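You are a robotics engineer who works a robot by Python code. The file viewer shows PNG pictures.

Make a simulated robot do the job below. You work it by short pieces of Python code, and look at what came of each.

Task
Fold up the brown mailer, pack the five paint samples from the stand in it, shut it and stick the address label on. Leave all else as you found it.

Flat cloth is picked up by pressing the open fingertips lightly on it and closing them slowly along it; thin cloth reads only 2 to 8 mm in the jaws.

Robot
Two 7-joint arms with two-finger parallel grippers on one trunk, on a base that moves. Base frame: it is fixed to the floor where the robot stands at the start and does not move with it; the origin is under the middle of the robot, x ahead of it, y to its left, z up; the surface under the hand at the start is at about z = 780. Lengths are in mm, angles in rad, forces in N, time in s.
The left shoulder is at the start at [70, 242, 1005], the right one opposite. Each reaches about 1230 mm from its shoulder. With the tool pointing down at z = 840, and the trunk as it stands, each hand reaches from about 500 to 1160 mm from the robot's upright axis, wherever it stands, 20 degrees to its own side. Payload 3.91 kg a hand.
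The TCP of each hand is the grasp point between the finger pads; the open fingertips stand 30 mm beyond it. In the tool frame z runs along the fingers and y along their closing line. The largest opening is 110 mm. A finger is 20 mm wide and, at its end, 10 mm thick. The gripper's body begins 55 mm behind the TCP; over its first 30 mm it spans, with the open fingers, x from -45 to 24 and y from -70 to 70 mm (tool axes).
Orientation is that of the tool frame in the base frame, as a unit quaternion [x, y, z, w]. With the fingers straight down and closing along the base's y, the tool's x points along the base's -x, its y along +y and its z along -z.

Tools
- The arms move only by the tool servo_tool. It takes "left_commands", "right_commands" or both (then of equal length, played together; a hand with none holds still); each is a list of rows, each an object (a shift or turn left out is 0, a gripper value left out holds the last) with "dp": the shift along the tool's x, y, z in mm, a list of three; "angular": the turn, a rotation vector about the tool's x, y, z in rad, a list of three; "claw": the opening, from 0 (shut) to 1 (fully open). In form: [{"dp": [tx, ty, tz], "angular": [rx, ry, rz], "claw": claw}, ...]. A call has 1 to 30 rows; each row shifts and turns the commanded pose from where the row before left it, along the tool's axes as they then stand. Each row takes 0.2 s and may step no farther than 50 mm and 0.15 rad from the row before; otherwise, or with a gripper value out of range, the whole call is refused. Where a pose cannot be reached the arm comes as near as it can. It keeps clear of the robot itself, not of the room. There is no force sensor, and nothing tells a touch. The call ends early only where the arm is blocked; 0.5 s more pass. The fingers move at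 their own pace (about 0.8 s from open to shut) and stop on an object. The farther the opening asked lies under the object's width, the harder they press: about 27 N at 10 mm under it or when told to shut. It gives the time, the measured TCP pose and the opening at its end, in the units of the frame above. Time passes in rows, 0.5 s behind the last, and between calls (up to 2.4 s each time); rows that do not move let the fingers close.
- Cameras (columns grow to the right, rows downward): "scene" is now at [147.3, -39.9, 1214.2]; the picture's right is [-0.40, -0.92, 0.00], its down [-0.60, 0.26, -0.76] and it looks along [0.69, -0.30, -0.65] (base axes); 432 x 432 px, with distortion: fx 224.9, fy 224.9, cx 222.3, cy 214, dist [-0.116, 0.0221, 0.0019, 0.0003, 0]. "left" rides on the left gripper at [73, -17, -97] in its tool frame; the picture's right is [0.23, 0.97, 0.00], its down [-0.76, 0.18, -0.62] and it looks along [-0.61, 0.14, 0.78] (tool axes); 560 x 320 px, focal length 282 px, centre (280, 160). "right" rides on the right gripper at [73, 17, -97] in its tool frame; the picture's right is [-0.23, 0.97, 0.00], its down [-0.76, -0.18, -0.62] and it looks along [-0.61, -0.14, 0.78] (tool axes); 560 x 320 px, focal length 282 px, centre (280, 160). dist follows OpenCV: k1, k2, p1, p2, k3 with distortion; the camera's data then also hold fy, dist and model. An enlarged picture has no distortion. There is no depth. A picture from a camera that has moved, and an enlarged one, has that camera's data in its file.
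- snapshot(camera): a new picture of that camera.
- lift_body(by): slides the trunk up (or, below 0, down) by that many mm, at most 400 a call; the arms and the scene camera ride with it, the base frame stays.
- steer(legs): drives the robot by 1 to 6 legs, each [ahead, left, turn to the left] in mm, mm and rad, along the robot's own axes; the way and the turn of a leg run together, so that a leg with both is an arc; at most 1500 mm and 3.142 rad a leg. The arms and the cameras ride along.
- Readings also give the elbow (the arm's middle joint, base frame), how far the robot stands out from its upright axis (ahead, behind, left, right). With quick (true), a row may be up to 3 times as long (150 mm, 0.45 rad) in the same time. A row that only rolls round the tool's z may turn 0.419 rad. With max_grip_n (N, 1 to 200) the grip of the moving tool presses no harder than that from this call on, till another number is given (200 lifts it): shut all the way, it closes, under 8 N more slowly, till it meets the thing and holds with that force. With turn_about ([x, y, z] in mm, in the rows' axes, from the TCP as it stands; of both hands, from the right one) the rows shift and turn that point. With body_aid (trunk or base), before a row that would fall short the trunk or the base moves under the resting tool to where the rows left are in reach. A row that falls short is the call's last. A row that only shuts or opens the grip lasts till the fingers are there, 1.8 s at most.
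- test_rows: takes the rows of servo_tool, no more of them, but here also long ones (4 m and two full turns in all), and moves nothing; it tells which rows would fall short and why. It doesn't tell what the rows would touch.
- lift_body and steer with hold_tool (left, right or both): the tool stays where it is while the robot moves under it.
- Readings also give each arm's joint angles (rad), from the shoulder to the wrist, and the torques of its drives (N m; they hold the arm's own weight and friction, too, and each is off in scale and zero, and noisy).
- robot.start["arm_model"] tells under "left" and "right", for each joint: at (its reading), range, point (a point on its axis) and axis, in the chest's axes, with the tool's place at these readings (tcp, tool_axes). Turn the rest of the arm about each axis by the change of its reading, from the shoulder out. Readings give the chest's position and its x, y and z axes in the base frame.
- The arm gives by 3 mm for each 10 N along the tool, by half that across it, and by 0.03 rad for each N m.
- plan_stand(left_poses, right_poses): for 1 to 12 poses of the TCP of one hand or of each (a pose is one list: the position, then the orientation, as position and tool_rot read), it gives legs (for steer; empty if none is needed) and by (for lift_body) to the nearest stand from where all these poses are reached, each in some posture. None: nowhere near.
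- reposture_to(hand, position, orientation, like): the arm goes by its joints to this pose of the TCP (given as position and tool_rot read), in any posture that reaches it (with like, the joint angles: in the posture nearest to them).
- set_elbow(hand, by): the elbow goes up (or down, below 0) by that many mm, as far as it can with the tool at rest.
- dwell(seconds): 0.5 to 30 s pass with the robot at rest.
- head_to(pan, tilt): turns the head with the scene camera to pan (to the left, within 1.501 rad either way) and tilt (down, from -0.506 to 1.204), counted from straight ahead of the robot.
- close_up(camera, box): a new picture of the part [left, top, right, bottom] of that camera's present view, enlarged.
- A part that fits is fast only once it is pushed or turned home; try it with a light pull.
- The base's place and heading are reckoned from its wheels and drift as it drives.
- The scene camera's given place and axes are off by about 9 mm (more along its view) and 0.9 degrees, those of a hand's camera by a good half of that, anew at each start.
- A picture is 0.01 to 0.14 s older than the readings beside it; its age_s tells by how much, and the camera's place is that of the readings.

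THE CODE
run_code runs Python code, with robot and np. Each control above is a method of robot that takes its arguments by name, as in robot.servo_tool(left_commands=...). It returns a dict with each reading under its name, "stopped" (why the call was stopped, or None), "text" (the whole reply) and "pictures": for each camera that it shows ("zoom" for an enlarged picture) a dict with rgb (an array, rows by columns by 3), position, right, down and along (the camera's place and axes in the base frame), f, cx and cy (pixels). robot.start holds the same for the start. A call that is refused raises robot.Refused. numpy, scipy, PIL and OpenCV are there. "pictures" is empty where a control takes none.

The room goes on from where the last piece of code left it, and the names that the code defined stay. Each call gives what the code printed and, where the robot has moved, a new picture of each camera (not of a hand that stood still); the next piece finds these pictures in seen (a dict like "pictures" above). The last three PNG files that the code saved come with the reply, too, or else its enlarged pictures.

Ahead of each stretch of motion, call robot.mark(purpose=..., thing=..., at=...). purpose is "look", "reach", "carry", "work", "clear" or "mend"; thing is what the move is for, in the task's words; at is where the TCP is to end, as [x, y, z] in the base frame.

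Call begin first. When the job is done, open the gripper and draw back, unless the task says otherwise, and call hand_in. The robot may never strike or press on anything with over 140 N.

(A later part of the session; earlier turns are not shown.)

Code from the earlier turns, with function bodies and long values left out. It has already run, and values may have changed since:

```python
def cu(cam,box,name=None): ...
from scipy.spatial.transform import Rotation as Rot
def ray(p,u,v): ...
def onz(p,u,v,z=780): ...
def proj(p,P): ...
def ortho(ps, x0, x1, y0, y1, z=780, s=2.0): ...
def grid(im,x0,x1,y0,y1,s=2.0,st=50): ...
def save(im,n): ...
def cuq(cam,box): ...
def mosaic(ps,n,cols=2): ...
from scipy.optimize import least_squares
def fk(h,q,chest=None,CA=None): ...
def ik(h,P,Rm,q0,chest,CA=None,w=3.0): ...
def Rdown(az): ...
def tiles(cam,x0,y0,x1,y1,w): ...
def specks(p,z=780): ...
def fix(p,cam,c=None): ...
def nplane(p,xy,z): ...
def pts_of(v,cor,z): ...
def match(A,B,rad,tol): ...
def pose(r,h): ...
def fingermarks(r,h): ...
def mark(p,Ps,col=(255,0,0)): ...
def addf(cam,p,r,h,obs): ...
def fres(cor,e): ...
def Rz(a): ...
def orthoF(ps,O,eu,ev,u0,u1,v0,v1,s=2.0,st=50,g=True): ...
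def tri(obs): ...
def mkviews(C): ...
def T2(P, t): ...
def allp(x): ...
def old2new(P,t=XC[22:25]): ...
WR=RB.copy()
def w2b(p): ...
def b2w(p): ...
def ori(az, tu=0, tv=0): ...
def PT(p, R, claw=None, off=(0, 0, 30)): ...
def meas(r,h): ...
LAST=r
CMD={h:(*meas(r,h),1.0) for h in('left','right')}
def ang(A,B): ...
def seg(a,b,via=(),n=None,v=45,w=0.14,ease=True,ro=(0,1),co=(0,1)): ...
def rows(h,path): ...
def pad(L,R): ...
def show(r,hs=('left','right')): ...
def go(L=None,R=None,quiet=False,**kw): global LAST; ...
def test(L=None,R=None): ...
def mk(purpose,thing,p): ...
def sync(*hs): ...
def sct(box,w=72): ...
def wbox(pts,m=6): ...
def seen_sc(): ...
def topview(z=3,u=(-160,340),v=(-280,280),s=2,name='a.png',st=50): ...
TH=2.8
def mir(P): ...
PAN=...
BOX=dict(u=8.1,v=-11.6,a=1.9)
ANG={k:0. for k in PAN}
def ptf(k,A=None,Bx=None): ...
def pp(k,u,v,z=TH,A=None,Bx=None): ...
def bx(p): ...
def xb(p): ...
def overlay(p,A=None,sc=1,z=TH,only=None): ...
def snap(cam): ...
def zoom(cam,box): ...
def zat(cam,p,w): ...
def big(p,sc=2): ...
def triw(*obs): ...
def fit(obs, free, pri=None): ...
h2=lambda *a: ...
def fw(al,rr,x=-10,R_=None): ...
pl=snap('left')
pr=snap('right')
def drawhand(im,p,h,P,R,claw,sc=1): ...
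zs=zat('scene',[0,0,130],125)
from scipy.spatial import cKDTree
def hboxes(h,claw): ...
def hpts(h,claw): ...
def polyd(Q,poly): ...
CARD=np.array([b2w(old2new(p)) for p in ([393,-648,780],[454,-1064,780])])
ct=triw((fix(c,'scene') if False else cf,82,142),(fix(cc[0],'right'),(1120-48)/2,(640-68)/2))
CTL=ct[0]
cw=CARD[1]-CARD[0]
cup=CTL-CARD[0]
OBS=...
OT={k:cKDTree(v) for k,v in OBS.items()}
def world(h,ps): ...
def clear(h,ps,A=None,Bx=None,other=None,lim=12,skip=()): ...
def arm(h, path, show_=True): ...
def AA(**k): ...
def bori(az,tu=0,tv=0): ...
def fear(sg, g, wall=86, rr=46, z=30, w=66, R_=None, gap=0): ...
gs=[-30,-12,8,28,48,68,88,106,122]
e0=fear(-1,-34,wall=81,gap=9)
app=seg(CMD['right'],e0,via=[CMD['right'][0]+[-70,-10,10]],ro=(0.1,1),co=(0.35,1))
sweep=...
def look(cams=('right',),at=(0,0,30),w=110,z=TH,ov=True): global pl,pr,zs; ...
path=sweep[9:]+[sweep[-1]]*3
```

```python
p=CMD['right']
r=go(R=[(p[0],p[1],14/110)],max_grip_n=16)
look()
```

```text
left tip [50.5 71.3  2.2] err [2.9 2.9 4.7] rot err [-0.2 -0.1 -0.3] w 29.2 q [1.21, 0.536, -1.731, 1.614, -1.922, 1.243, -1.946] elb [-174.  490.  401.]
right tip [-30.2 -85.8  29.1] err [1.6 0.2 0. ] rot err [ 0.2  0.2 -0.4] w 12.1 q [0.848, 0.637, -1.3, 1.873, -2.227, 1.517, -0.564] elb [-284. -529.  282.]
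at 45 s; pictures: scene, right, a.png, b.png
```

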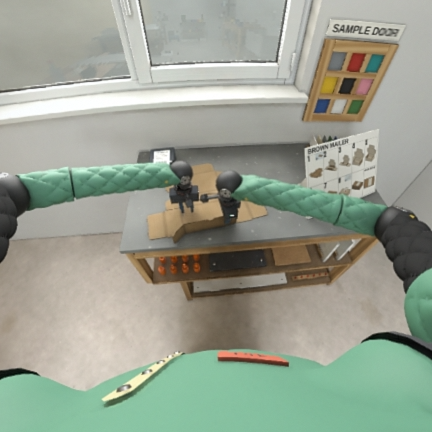

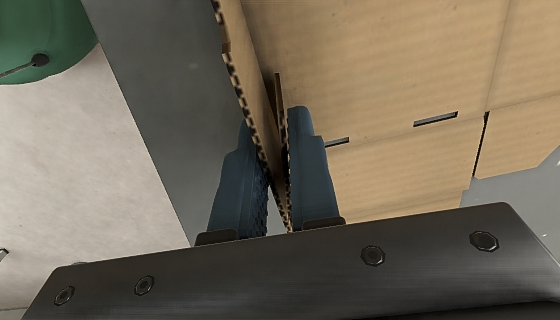

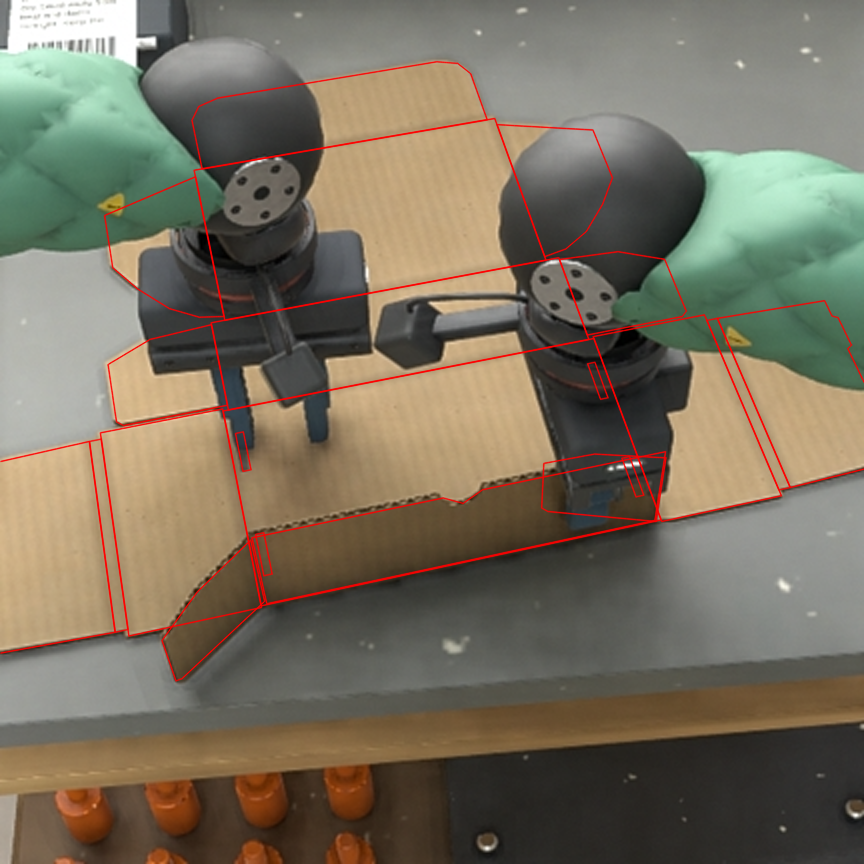

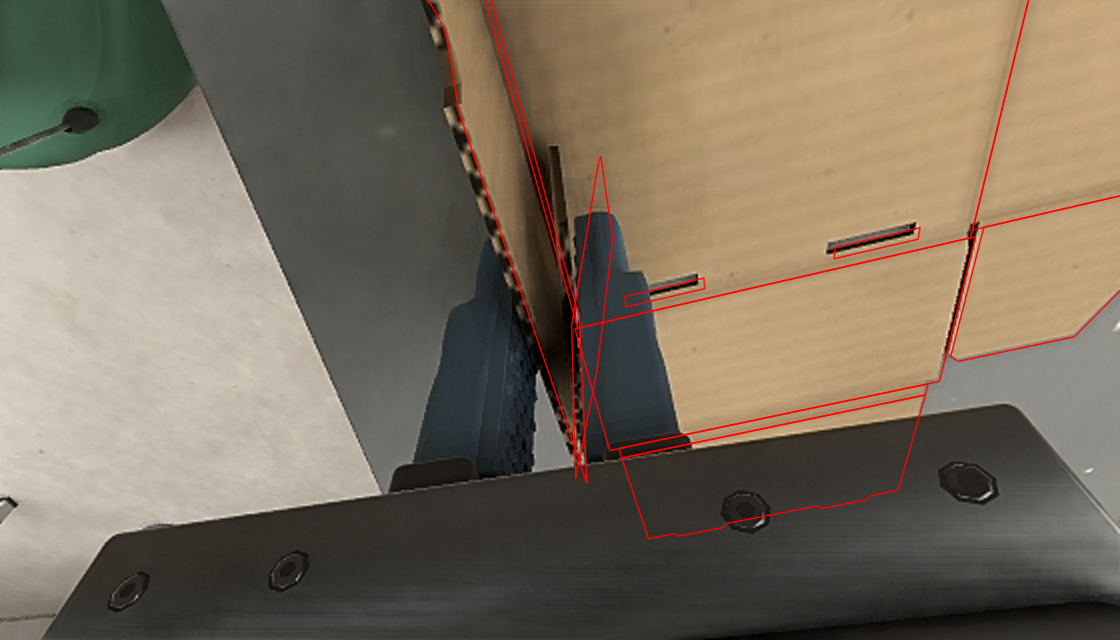

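```python
def touch(h,R_,claw,k,uv,A,gap=0,side=-1,off=(0,0,30),parts=('tip','fing')):
    # hand pose whose tool point `off` lies over uv of panel k, fingers just touching its outer (-1) or inner (+1) face
    Rp,tp=ptf(k,A); P,N=hpts(h,claw); P=P[np.isin(N,parts)]
    p=Rp@np.array([*uv,0.])+tp-R_@np.array(off,float); Q=(p+P@R_.T-tp)@Rp
    m=polyd(Q[:,:2],PAN[k][2])<0.8
    d=(-gap-Q[m,2].max()) if side<0 else (TH+gap-Q[m,2].min())
    return (p+Rp[:,2]*d,R_,claw)
def chain(a,keys,**kw):
    out=[]
    for b in keys:
        out+=seg(a,b,ease=False,**kw); a=out[-1]
    return out
p=CMD['right']
mk('work','right front ear of the mailer',p)
r=go(R=[(p[0],p[1],0.)],max_grip_n=200)
ANG.update(Fer=178,F=86)
RLe=bori(180,0,-35)
gs=[-28,-10,10,30,50,70,90,108,126,144,160,172,176]
def le(g,gap=0): return touch('left',RLe,0.,'Fel',(-66.5-24,105+np.interp(g,[0,60,120,176],[38,42,46,50])),AA(Fel=g),gap)
e0=le(-35,9); p0=CMD['left']
up=(p0[0]+[0,0,25],p0[1],p0[2])
app=seg(p0,e0,via=[p0[0]+[0,10,110],e0[0]+[-35,0,120]],ro=(0.1,0.9),co=(0.1,0.6))
sweep=[le(g) for g in gs]
for ps in app: print(xb(ps[0]+ps[1][:,2]*30).round(),clear('left',ps,other=CMD['right']))
for ps,g in zip(sweep,gs): print(g,xb(ps[0]+ps[1][:,2]*30).round(),clear('left',ps,AA(Fel=g),other=CMD['right']))
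arm('left',app+sweep); test(L=app+sweep)
```

```text
left tip [50.5 71.4  2.2] err [2.9 2.9 4.7] rot err [-0.1 -0.1 -0.3] w 29.2 q [1.21, 0.536, -1.731, 1.613, -1.922, 1.243, -1.946] elb [-177.  488.  397.]
right tip [-31.1 -86.4  28.4] err [ 1.  -0.3 -0.6] rot err [-0.   1.  -0.4] w 9.0 q [0.85, 0.635, -1.3, 1.869, -2.215, 1.524, -0.567] elb [-283. -532.  283.]
[37. 80. 15.] {'hand': ('cam/cam', 17)}
[23. 84. 47.] {}
[-7. 91. 76.] {'hand': ('rail/cam', 20)}
[-46.  98.  93.] {}
[-88. 106.  94.] {}
[-122.  113.   72.] {}
[-127.  113.   39.] {}
[-123.  113.   21.] {'Fel': ('fing', 7.4)}
-28 [-110.  126.   22.] {'Fel': ('fing', 0.1)}
-10 [-92. 139.  24.] {'Fel': ('fing', -0.0)}
10 [-74. 145.  25.] {'Fel': ('tip', 0.0)}
30 [-61. 147.  26.] {'Fel': ('tip', 0.0)}
50 [-46. 143.  27.] {'Fel': ('tip', 0.0)}
70 [-32. 131.  28.] {'Fel': ('tip', 0.0)}
90 [-24. 115.  28.] {'Fel': ('tip', -0.0)}
108 [-22. 103.  29.] {'Fel': ('tip', 0.0)}
126 [-23.  89.  29.] {'Fel': ('tip', -0.0)}
144 [-29.  75.  28.] {'Fel': ('tip', -0.0)}
160 [-39.  64.  27.] {'Fel': ('tip', 0.0)}
172 [-49.  57.  27.] {'F': ('tip', 7.0), 'Fel': ('tip', -0.0)}
176 [-53.  56.  26.] {'F': ('tip', 3.2), 'Fel': ('tip', 0.0)}
left q [ 1.02  0.75 -1.61  1.86 -1.89  0.72 -1.91] elbow [-266.  588.  354.] card clearance 422 ik err 0.0
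21 rows: every row is in reach
at 46 s; pictures: scene, right
```

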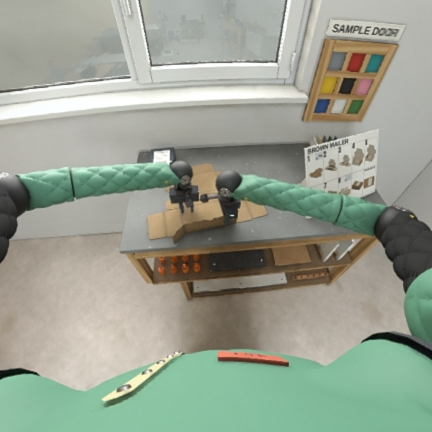

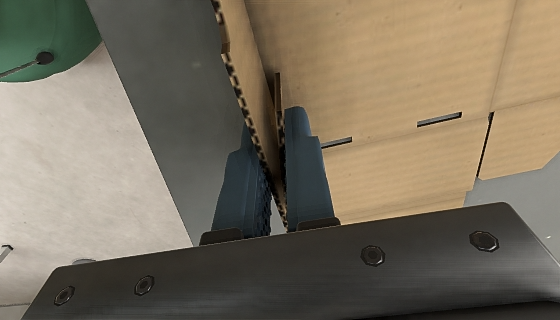

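```python
pr=snap('right'); zs=zat('scene',bx([20,0,0]),130)
save(overlay(zs,sc=2),'c.png')
sync('right'); p=CMD['right']; Rp=(p[0]+[0,0,-5],p[1],0.)
app=seg(p0,e0,via=[p0[0]+[0,45,110],e0[0]+[-35,25,120]],ro=(0.1,0.9),co=(0.1,0.6))
for ps in app: print(clear('left',ps,other=CMD['right']))
mk('reach','left front ear of the mailer',e0); r=go(L=app,R=[Rp]); 
look(('left',))
```

```text
{'base': ('tip', 11.2), 'Ol': ('tip', 11.2), 'hand': ('cam/cam', 23)}
{}
{}
{}
{}
{}
{}
{'Fel': ('fing', 7.4)}
left tip [-114.9   79.9   20. ] err [ 2.5  2.1 -1.6] rot err [-0.4  0.1 -0.2] w 0.0 q [0.962, 0.892, -1.621, 2.028, -2.007, 0.684, -1.843] elb [-325.  642.  365.]
right tip [-30.2 -86.7  28.8] err [ 0.8 -0.4  5.3] rot err [ 0.2 -0.3  0.1] w 9.1 q [0.848, 0.635, -1.299, 1.866, -2.217, 1.518, -0.567] elb [-284. -533.  283.]
at 48 s; pictures: scene, left, c.png, a.png, b.png
```

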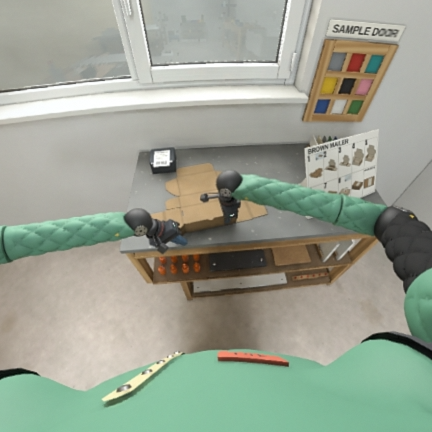

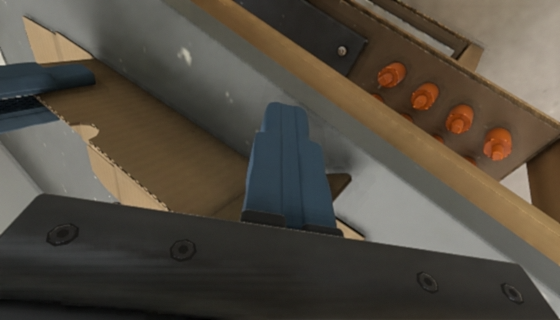

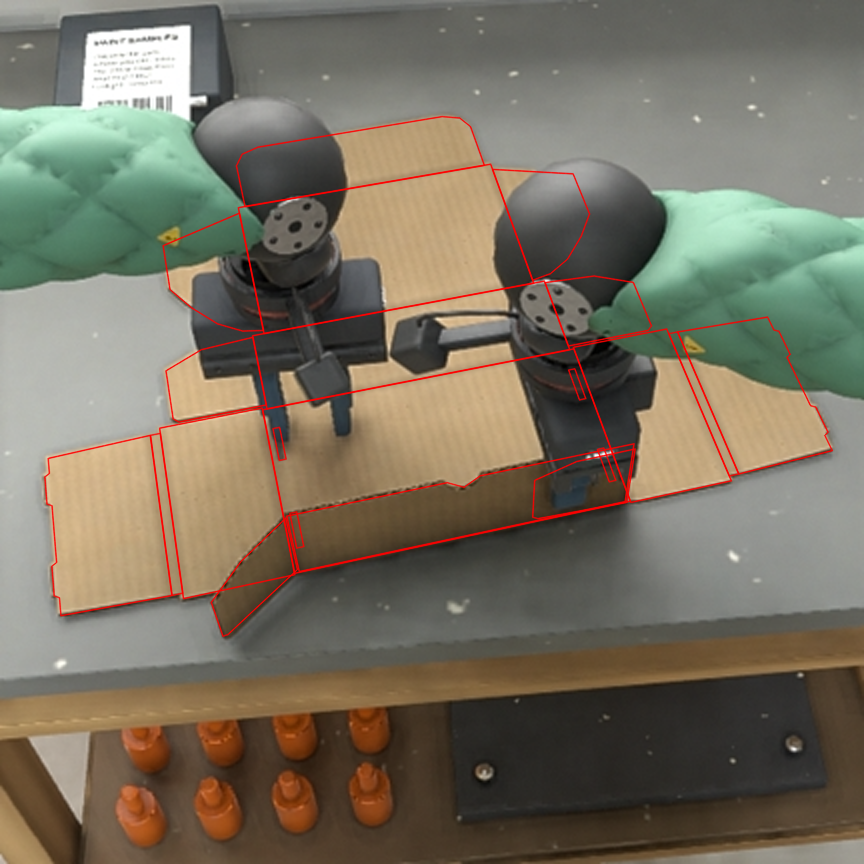

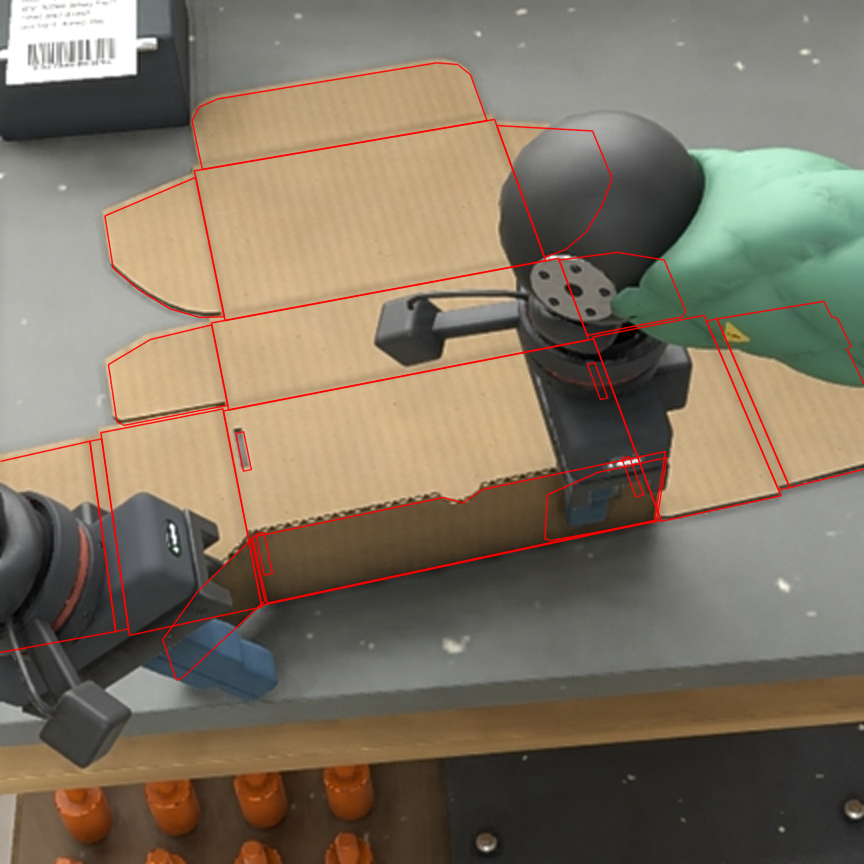

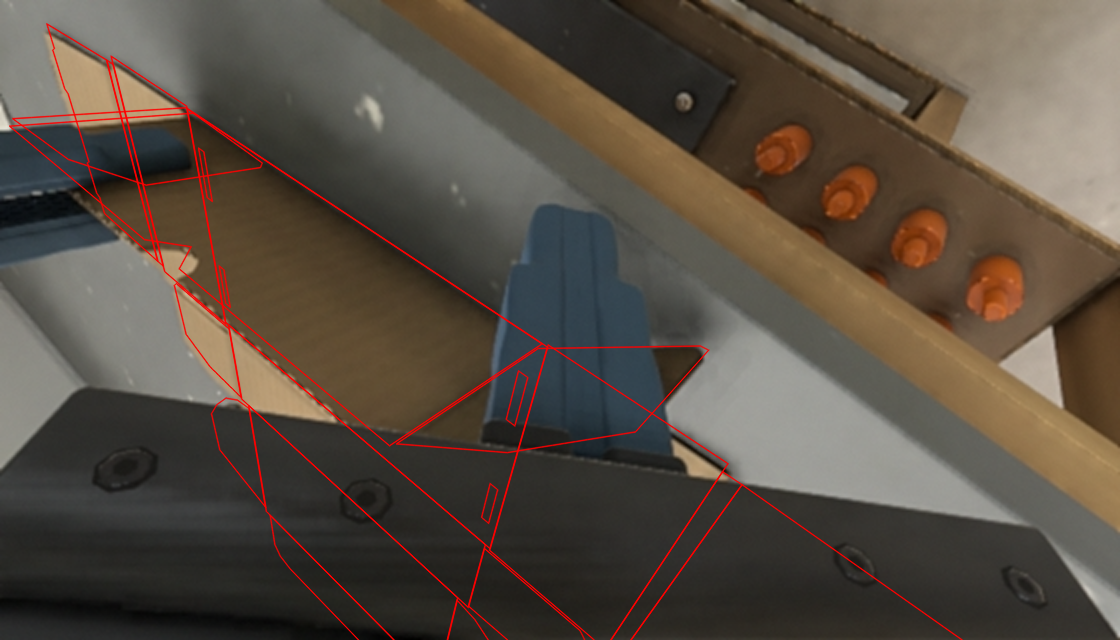

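```python
sync('left'); BOX['u']+=0.5
sweep=[le(g) for g in [-28,-10,10,30,50,70,90,108,126,144,160,170,173]]
mk('work','left front ear of the mailer',sweep[-1]); r=go(L=sweep)
ANG['Fel']=170; look(('left','right'))
```

```text
left tip [-33.2  34.8  28.1] err [2.7 0.6 1.5] rot err [ 0.2 -0.4  0.4] w 0.0 q [1.026, 0.761, -1.602, 1.876, -1.916, 0.721, -1.881] elb [-267.  591.  359.]
right tip [-29.7 -87.   28.3] err [ 1.  -0.7  4.8] rot err [ 0.3 -0.6 -0.1] w 9.3 q [0.848, 0.637, -1.299, 1.873, -2.225, 1.517, -0.562] elb [-285. -533.  279.]
at 51 s; pictures: scene, left, a.png, b.png
```

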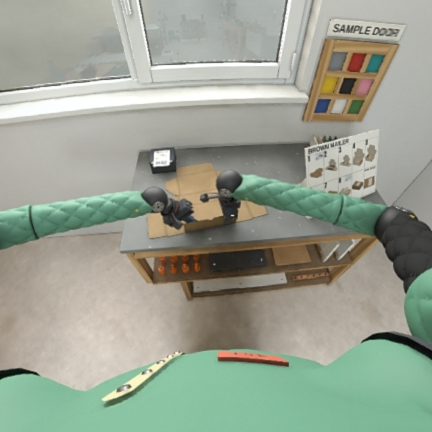

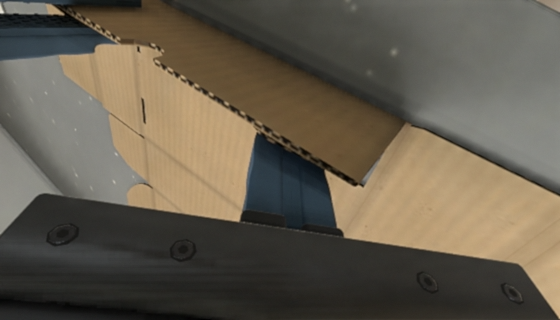

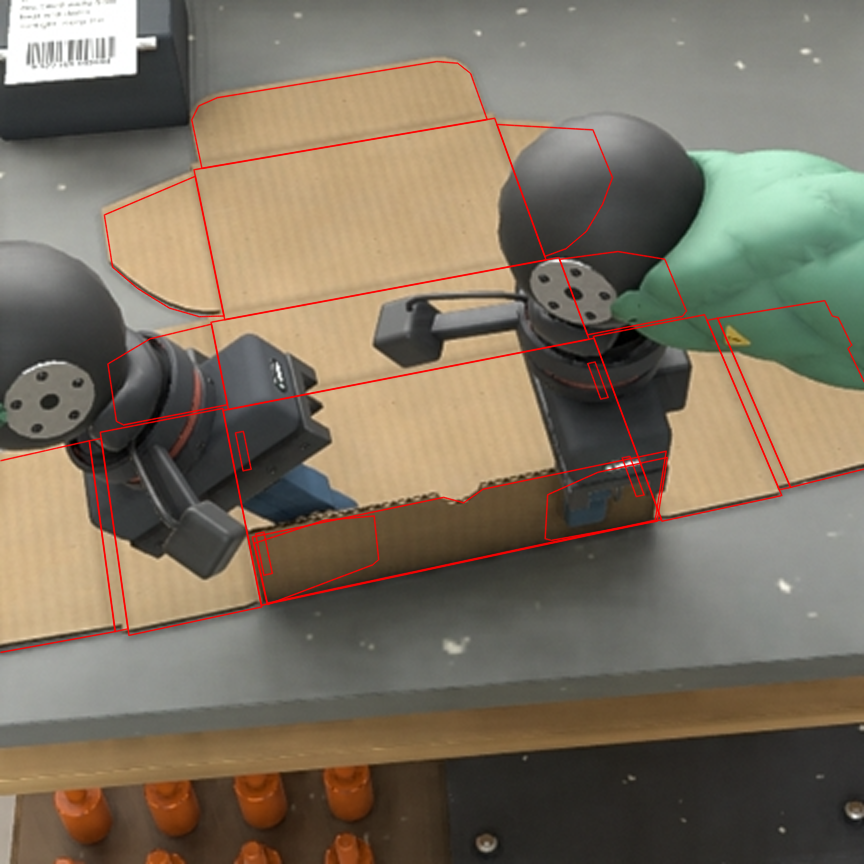

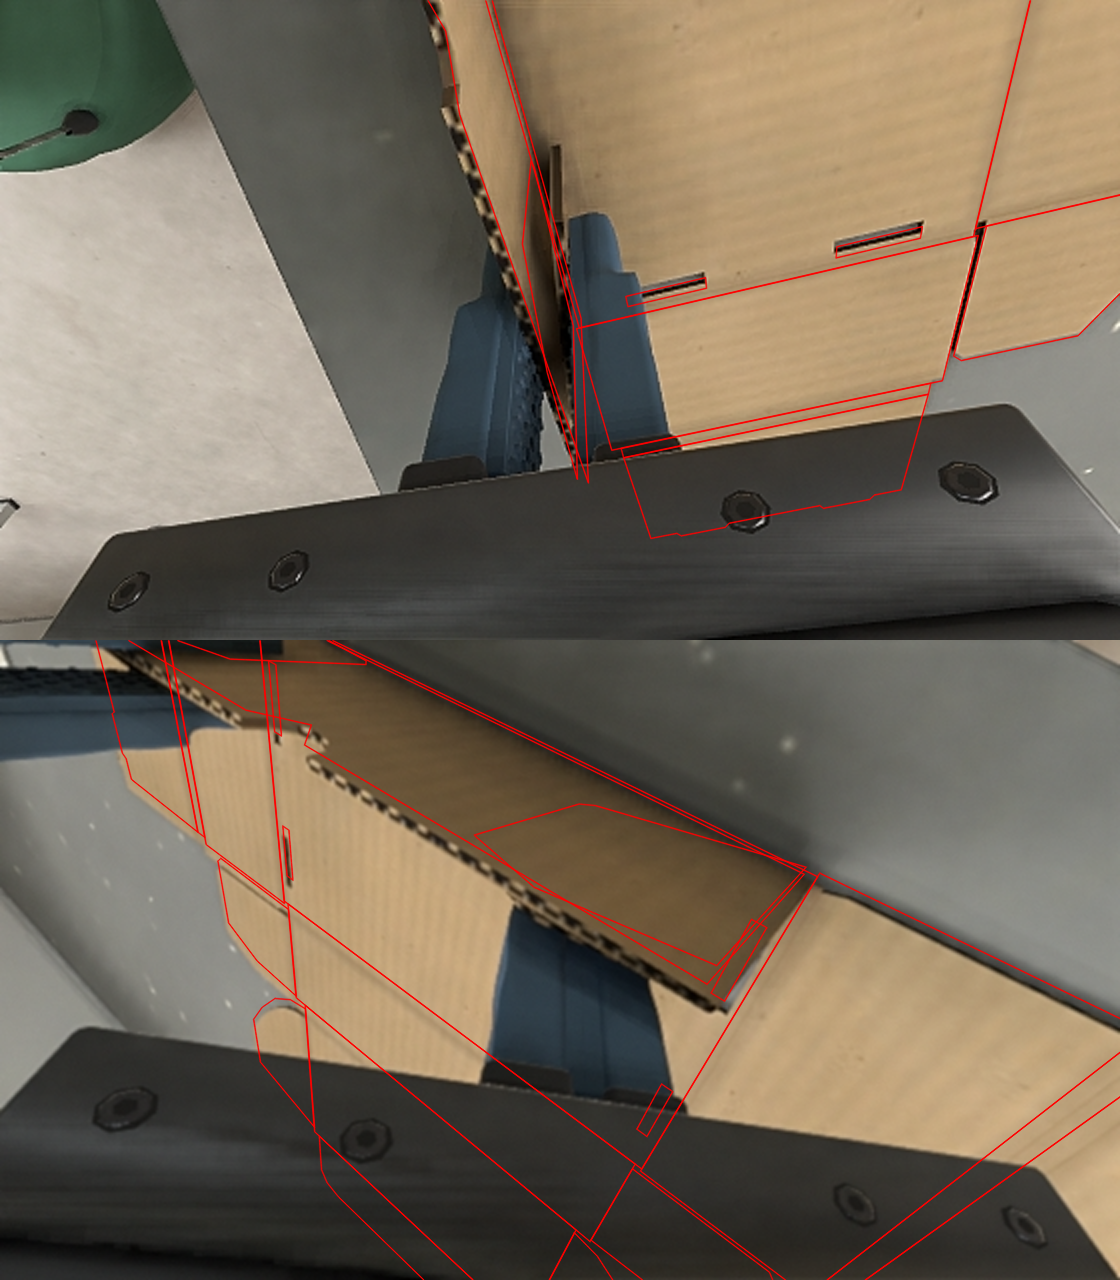

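```python
RLs=Rz(np.radians(-12))@ori(180,0,-66)
back=[le(g) for g in (160,140,118,96,76)]
a=back[-1]; Ls=PT([75,215,50],RLs,0.)
out=seg(a,Ls,via=[a[0]+[25,45,5]],v=35)
for ps in out: print(clear('left',ps,AA(Fel=55),other=CMD['right']))
arm('left',back+out); test(L=back+out)
mk('clear','left front ear of the mailer',Ls); r=go(L=back+out)
ANG['Fel']=80; look(('left',))
```

```text
{'Fel': ('tip', -1.3)}
{'Fel': ('tip', 2.3)}
{}
{}
{}
{}
{}
left q [ 0.41  0.38 -0.2   1.33 -1.57  1.71 -3.  ] elbow [-388.  442.  125.] card clearance 536 ik err 18.3
12 rows: left hand would fall short: row 11, 12 (row 11: joint 7 at its end (1 is at the shoulder); short by 16.0 mm and 0.07 rad; another posture of the arm reaches the last pose; with body_aid the robot looks for a place from which the rows are in reach)
left tip [ 54.2 196.   47.5] err [-22.6 -20.   -0. ] rot err [ 5.4 -0.3  3.6] w 0.0 q [0.417, 0.557, -0.449, 1.452, -1.438, 1.457, -3.002] elb [-403.  518.  160.]
right tip [-29.6 -87.   28.3] err [ 1.2 -0.7  4.8] rot err [ 0.3 -0.5 -0.1] w 9.2 q [0.85, 0.635, -1.299, 1.868, -2.222, 1.518, -0.565] elb [-283. -532.  281.]
at 55 s; pictures: scene, left, a.png, b.png
```

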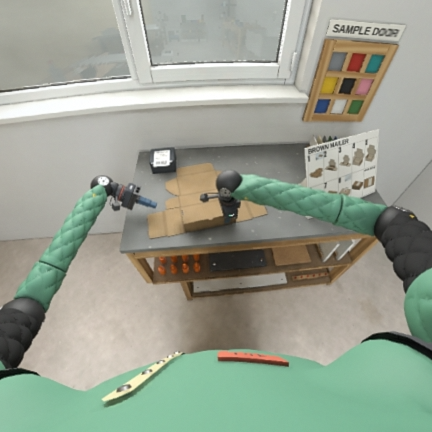

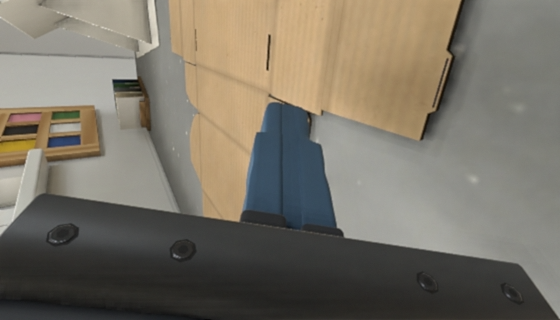

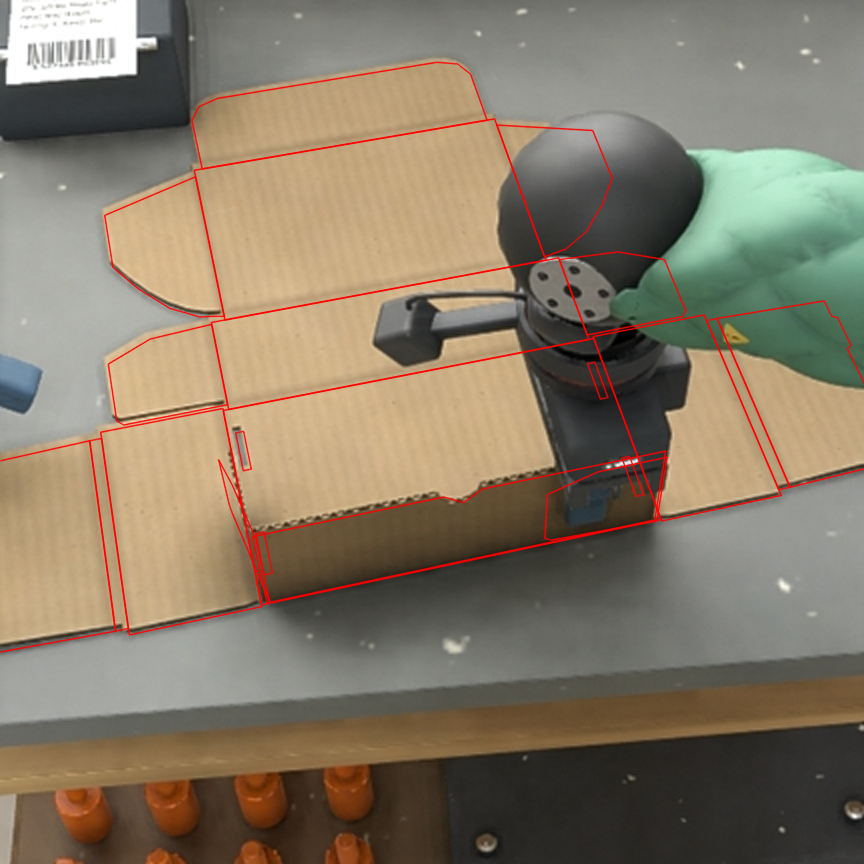

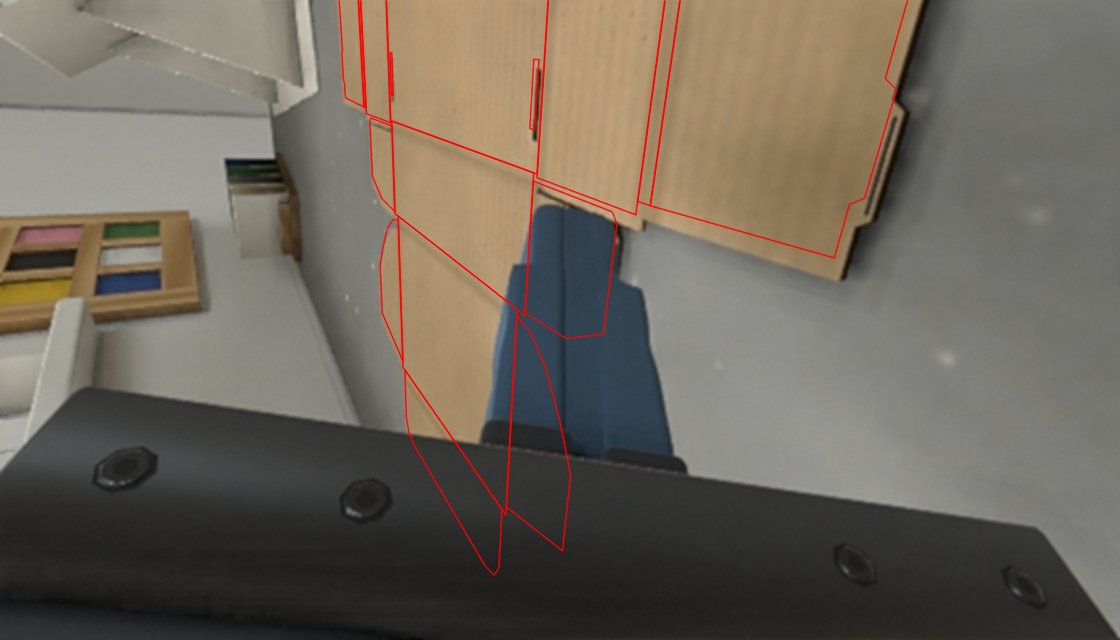

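```python
sync('left')
def ptf(k,A=None,Bx=None):
    A=ANG if A is None else A; Bx=BOX if Bx is None else Bx
    par,h,_=PAN[k]
    if par is None:
        Ra=Rz(np.radians(Bx['a'])); ro=Bx.get('roll',0.); piv=np.array([0,-108. if ro>0 else 108.,0])
        Rr_=Rot.from_rotvec([np.radians(ro),0,0]).as_matrix()
        return Ra@Rr_,np.array([Bx['u'],Bx['v'],Bx.get('z',0.)])+Ra@(piv-Rr_@piv)
    R,t=ptf(par,A,Bx); p=np.array([*h[0],TH/2]); Ri=Rot.from_rotvec(np.radians(A.get(k,0))*np.array([*h[1],0])).as_matrix()
    return R@Ri,R@(p-Ri@p)+t
def touch(h,R_,claw,k,uv,A,gap=0,side=-1,off=(0,0,30),parts=('tip','fing'),Bx=None):
    Rp,tp=ptf(k,A,Bx); P,N=hpts(h,claw); P=P[np.isin(N,parts)]
    p=Rp@np.array([*uv,0.])+tp-R_@np.array(off,float); Q=(p+P@R_.T-tp)@Rp
    m=polyd(Q[:,:2],PAN[k][2])<0.8
    d=(-gap-Q[m,2].max()) if side<0 else (TH+gap-Q[m,2].min())
    return (p+Rp[:,2]*d,R_,claw)
def rel(ps,k,A=None,Bx=None):
    R,t=ptf(k,A,Bx); return (R.T@(ps[0]-t),R.T@ps[1],ps[2])
def unrel(rp,k,A=None,Bx=None):
    R,t=ptf(k,A,Bx); return (R@rp[0]+t,R@rp[1],rp[2])
def ok(L=None,R=None):
    t=test(L,R); return 'every row is in reach' in t['text']
ANG.update(Fel=88,Fer=171,F=86.5)
GR=rel((*meas(LAST,'right'),0.),'F'); print(GR[0])
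BN=dict(u=5.,v=10.,a=0.); 
def BB(b=None,**k): return {**(BOX if b is None else b),**k}
n=8; ss=np.sin(np.linspace(0,np.pi/2,n+1)[1:])**2
Rpath=[unrel(GR,'F',None,dict(u=BOX['u']+(BN['u']-BOX['u'])*s,v=BOX['v']+(BN['v']-BOX['v'])*s,a=BOX['a']*(1-s),roll=13*s+1e-6,z=0.5)) for s in ss]
RLs=Rz(np.radians(-12))@ori(-90,0,-75)
Bt=BB(BN,roll=13); At=AA(Or=13,Ber=13,Dr=13)
under=touch('left',RLs,0.,'B',(114,94),At,gap=6,Bx=Bt,parts=('tip',))
pre=(under[0]-RLs[:,2]*np.array([1,1,0])*105+[0,0,4],RLs,0.)
print(pre[0],under[0]+RLs[:,2]*30)
p0=CMD['left']
Lpath=seg(p0,pre,via=[(p0[0]+pre[0])/2+[0,25,35]],w=0.15,ro=(0,0.85))
for ps in Lpath: print(clear('left',ps,At,Bt))
for ps in seg(pre,under,n=4): print(clear('left',ps,At,Bt))
def bw(b,Bx=BN,gap=0): return touch('left',RLs,0.,'B',(116,94),AA(B=b),gap=gap,Bx=Bx,parts=('tip',))
bs=[45,58,72,86,100,113,125,136]
for b in bs:
    A=AA(B=b,F=np.interp(b,[100,130],[86,71])); print(b,clear('left',bw(b),A,BN),clear('right',unrel(GR,'F',A,BN),A,BN,skip=('F','Fer')))
full=Lpath+seg(pre,under,n=4)+[bw(b) for b in bs]
arm('left',full); ok(full,Rpath)
```

```text
[-123.05  -63.75    7.14]
[146.11 230.18  40.71] [119.   102.63  28.95]
{'Sl': ('tip', 10.3), 'Il': ('fing', -1.3)}
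{'Sl': ('tip', 10.9), 'Il': ('fing', -1.3)}
{'Il': ('fing', -1.4)}
{'Il': ('tip', -0.5)}
{'Il': ('tip', 6.1)}
{}
{}
{}
{}
{}
{}
{}
{}
{}
{}
{}
{}
{'B': ('tip', 11.7), 'Bel': ('fing', 9.2)}
{'B': ('tip', 6.0), 'L': ('tip', 10.1), 'Bel': ('fing', 4.7), 'Dl': ('fing', 9.8)}
45 {'B': ('tip', 0.0), 'L': ('tip', 10.4), 'Bel': ('fing', -1.0), 'Dl': ('tip', 10.7), 'table': ('body', 8.6)} {}
58 {'B': ('tip', -0.0), 'L': ('tip', 9.9), 'Bel': ('fing', -1.4), 'Dl': ('tip', 11.1)} {}
72 {'B': ('tip', 0.0), 'L': ('tip', 8.2), 'Bel': ('fing', -1.3), 'Dl': ('tip', 10.0)} {}
86 {'B': ('tip', 0.0), 'L': ('tip', 5.9), 'Bel': ('fing', 0.9), 'Dl': ('tip', 8.6)} {}
100 {'B': ('tip', -0.0), 'L': ('tip', 5.3), 'Bel': ('tip', 1.5), 'Dl': ('tip', 7.8)} {}
113 {'B': ('tip', 0.0), 'L': ('tip', 7.5), 'Bel': ('tip', 1.8), 'Dl': ('tip', 9.6)} {}
125 {'B': ('tip', -0.0), 'L': ('tip', 10.1), 'Bel': ('tip', 2.0)} {'L': ('body', 3.2), 'T': ('body', -1.4), 'Dr': ('body', 5.5)}
136 {'B': ('tip', 0.0), 'L': ('tip', 11.2), 'Bel': ('tip', 2.0)} {'L': ('rail', -1.4), 'T': ('cam', -1.4), 'Dr': ('body', 2.4)}
left q [ 0.44  0.46 -0.54  1.35 -1.23  1.41 -1.54] elbow [-383.  472.  142.] card clearance 650 ik err 0.0
27 rows: every row is in reach
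at 55 s; pictures: scene
```

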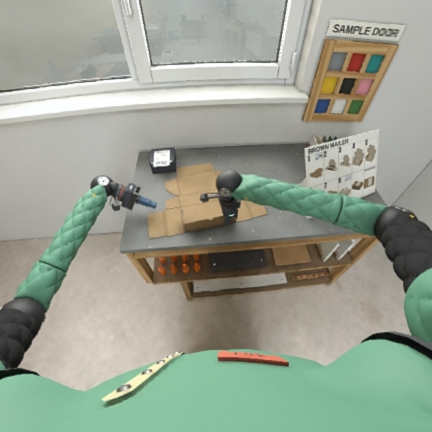

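```python
p=CMD['right']; Rp=[p]*5+[(p[0]+[0,0,4],p[1],0.)]+Rpath
mk('reach','back wall of the mailer',pre)
r=go(L=Lpath,R=Rp)
BOX.update(Bt); ANG.update(At); look(('left',),at=(60,30,20),w=140)
```

```text
left tip [141.7 201.6  33.2] err [ 1.7 -0.2  0.2] rot err [-0.2 -0.  -0.2] w 0.0 q [0.625, 0.45, -0.536, 0.997, -1.183, 1.588, -1.716] elb [-308.  466.  192.]
right tip [-56.2 -61.6  38.7] err [ 0.8 -0.5  0.6] rot err [-0.  -0.9  0.3] w 9.2 q [0.754, 0.681, -1.208, 1.953, -2.185, 1.363, -0.431] elb [-322. -552.  259.]
at 59 s; pictures: scene, right, left, a.png, b.png
```

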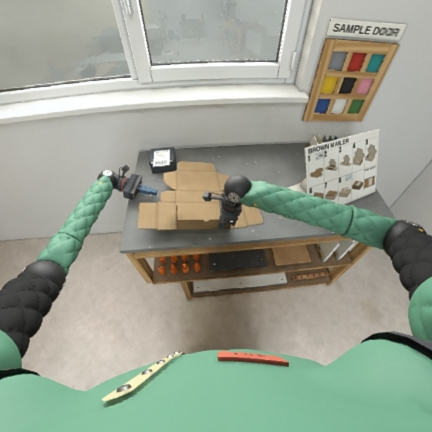

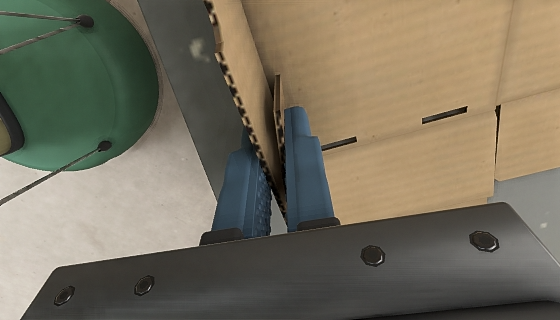

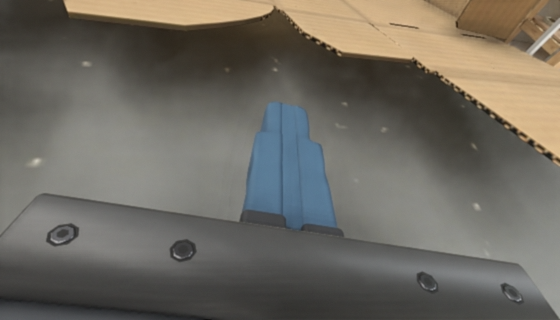

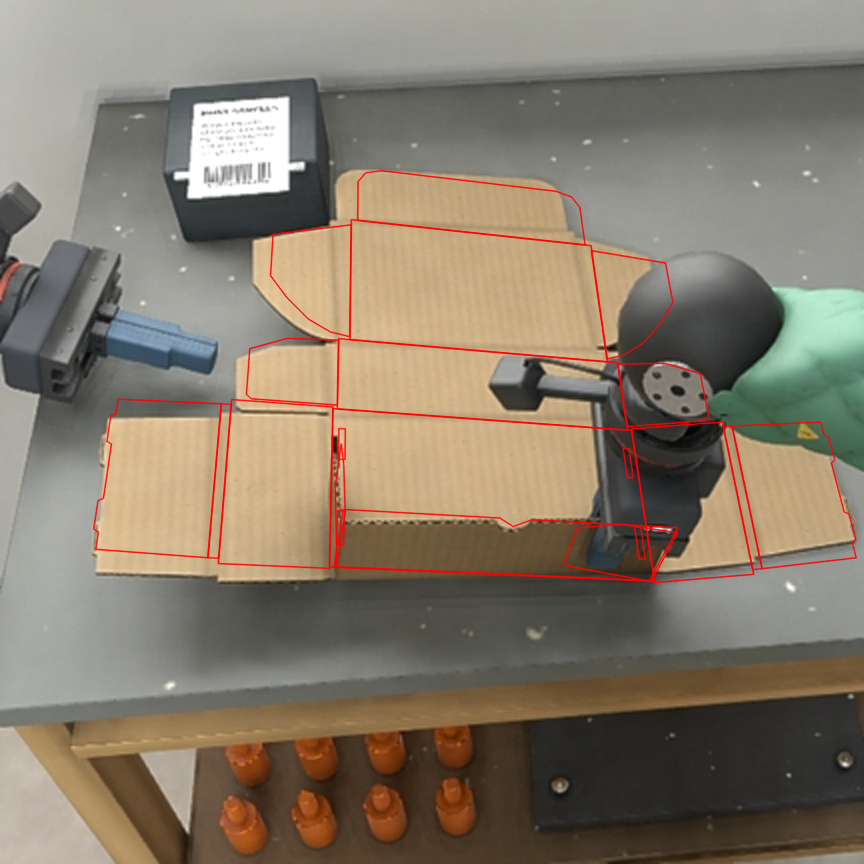

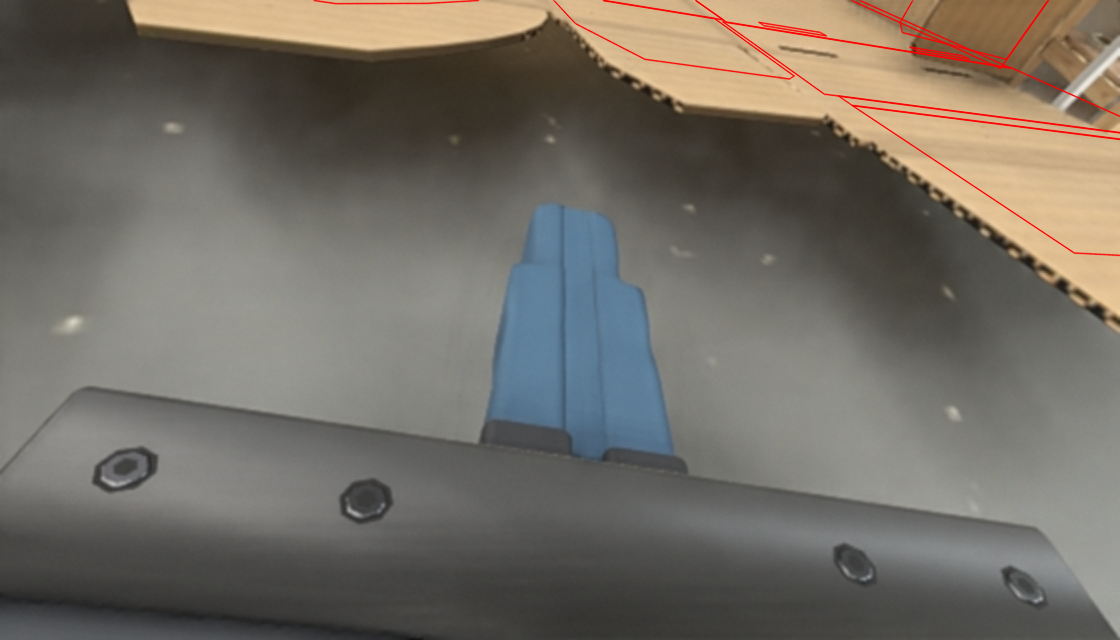

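```python
for n,a,b in [('ear corner',(237,358),(684,105)),('outer panel corner',(234,413),(826,118)),('dust near',(253,274),(366,52)),('dust far',(253,240),(136,27))]:
    print(n,triw((zs,*h2(*a)),(pl,*h2(*b))))
def fit(obs,free):
    BK=('u','v','a','z','roll')
    def unpack(x):
        A=dict(ANG);Bx=dict(BOX)
        for k,val in zip(free,x):
            if k in BK: Bx[k]=float(val)
            else: A[k]=float(val)
        return A,Bx
    x0=np.array([BOX.get(k,0) if k in BK else ANG[k] for k in free],float)
    def f(x):
        A,Bx=unpack(x); o=[]
        for p,k,c,px in obs:
            X=w2b(pp(k,*c,A=A,Bx=Bx)); o.append((proj(p,X)[0]-px)*((X-p['position'])@p['along'])/p['f'])
        return np.r_[np.concatenate(o),(x-x0)*0.003]
    s=least_squares(f,x0); A,Bx=unpack(s.x); ANG.update(A); BOX.update(Bx)
    print({k:round(float(v),1) for k,v in zip(free,s.x)},'res',s.fun[:-len(free)].round(1))
pr=snap('right')
fit([(zs,'Bel',(116,166.5,TH),h2(237,358)),(pl,'Bel',(116,166.5,TH),h2(684,105)),(zs,'Ol',(67.5,176,TH),h2(234,413)),(pl,'Ol',(67.5,176,TH),h2(826,118)),(zs,'Ol',(-67.5,176,TH),h2(219,577)),(zs,'F',(-134,105,TH),h2(340,518)),(zs,'L',(262,97,TH),h2(330,221)),(zs,'L',(262,-97,TH),h2(575,232)),(pr,'base',(48.5,-99.3,TH),(467,106)),(pr,'base',(-21.5,-99.3,TH),(356,136))],['u','v','a','roll','z','Ol','Bel','F'])
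```

```text
ear corner (array([113.26, 179.27,  61.46]), [2.3, 2.3])
outer panel corner (array([ 66.65, 177.56,  59.41]), [0.1, 0.1])
dust near (array([191.93, 171.69,  62.74]), [4.6, 4.6])
dust far (array([235.09, 173.3 ,  60.52]), [1.8, 1.8])
{'u': 5.4, 'v': 11.0, 'a': 2.4, 'roll': 11.9, 'z': 6.7, 'Ol': -5.9, 'Bel': -5.3, 'F': 82.3} res [ 1.5  1.5 -3.7 -2.5 -7.   0.1  4.5  2.9 -0.1  0.3  1.3 -0.   3.4  0.1  0.7  4.2  3.1  0.6  2.4  1.2]
at 59 s; pictures: none, as the robot has not moved
```

```python
sync('left')
BN=dict(u=5.,v=10.,a=0.5)
under=(under[0]+[-4,0,2],under[1],0.)
L1=seg(CMD['left'],under,v=35)
L2=seg(under,bw(48),n=4,ease=False)+[bw(58),bw(68),bw(78)]
R2=[unrel(GR,'F',AA(F=86.5),dict(u=5.,v=10.,a=-1.5*s,roll=13*(1-s)+1e-6,z=0.5-2*s)) for s in (.15,.45,.8,1)]
R2.append((R2[-1][0]+[0,0,-4],R2[-1][1],0.))
if ok(L1+L2,[CMD['right']]*len(L1)+R2):
    mk('reach','back wall of the mailer',under); go(L=L1,quiet=True)
    mk('work','back wall of the mailer',L2[-1]); r=go(L=L2,R=R2)
BOX.clear(); BOX.update(BN); ANG.update(Or=0,Ol=0,Ber=0,Bel=0,Dr=0,B=78,F=86); look(('left','right'),at=(40,30,60),w=140)
```

```text
11 rows: every row is in reach
left tip [ 94.2 109.8  47.4] err [-0.6  5.8 -0.1] rot err [ 0.1 -0.1  0.2] w 0.0 q [0.527, 0.431, -0.552, 1.234, -1.229, 1.447, -1.581] elb [-348.  457.  159.]
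right tip [-59.9 -53.5  29.1] err [-1.8 -1.7  6.3] rot err [ 0.2 -1.6  0.5] w 9.5 q [0.81, 0.599, -1.293, 1.923, -2.295, 1.562, -0.326] elb [-284. -514.  260.]
at 63 s; pictures: scene, right, left, a.png, b.png
```

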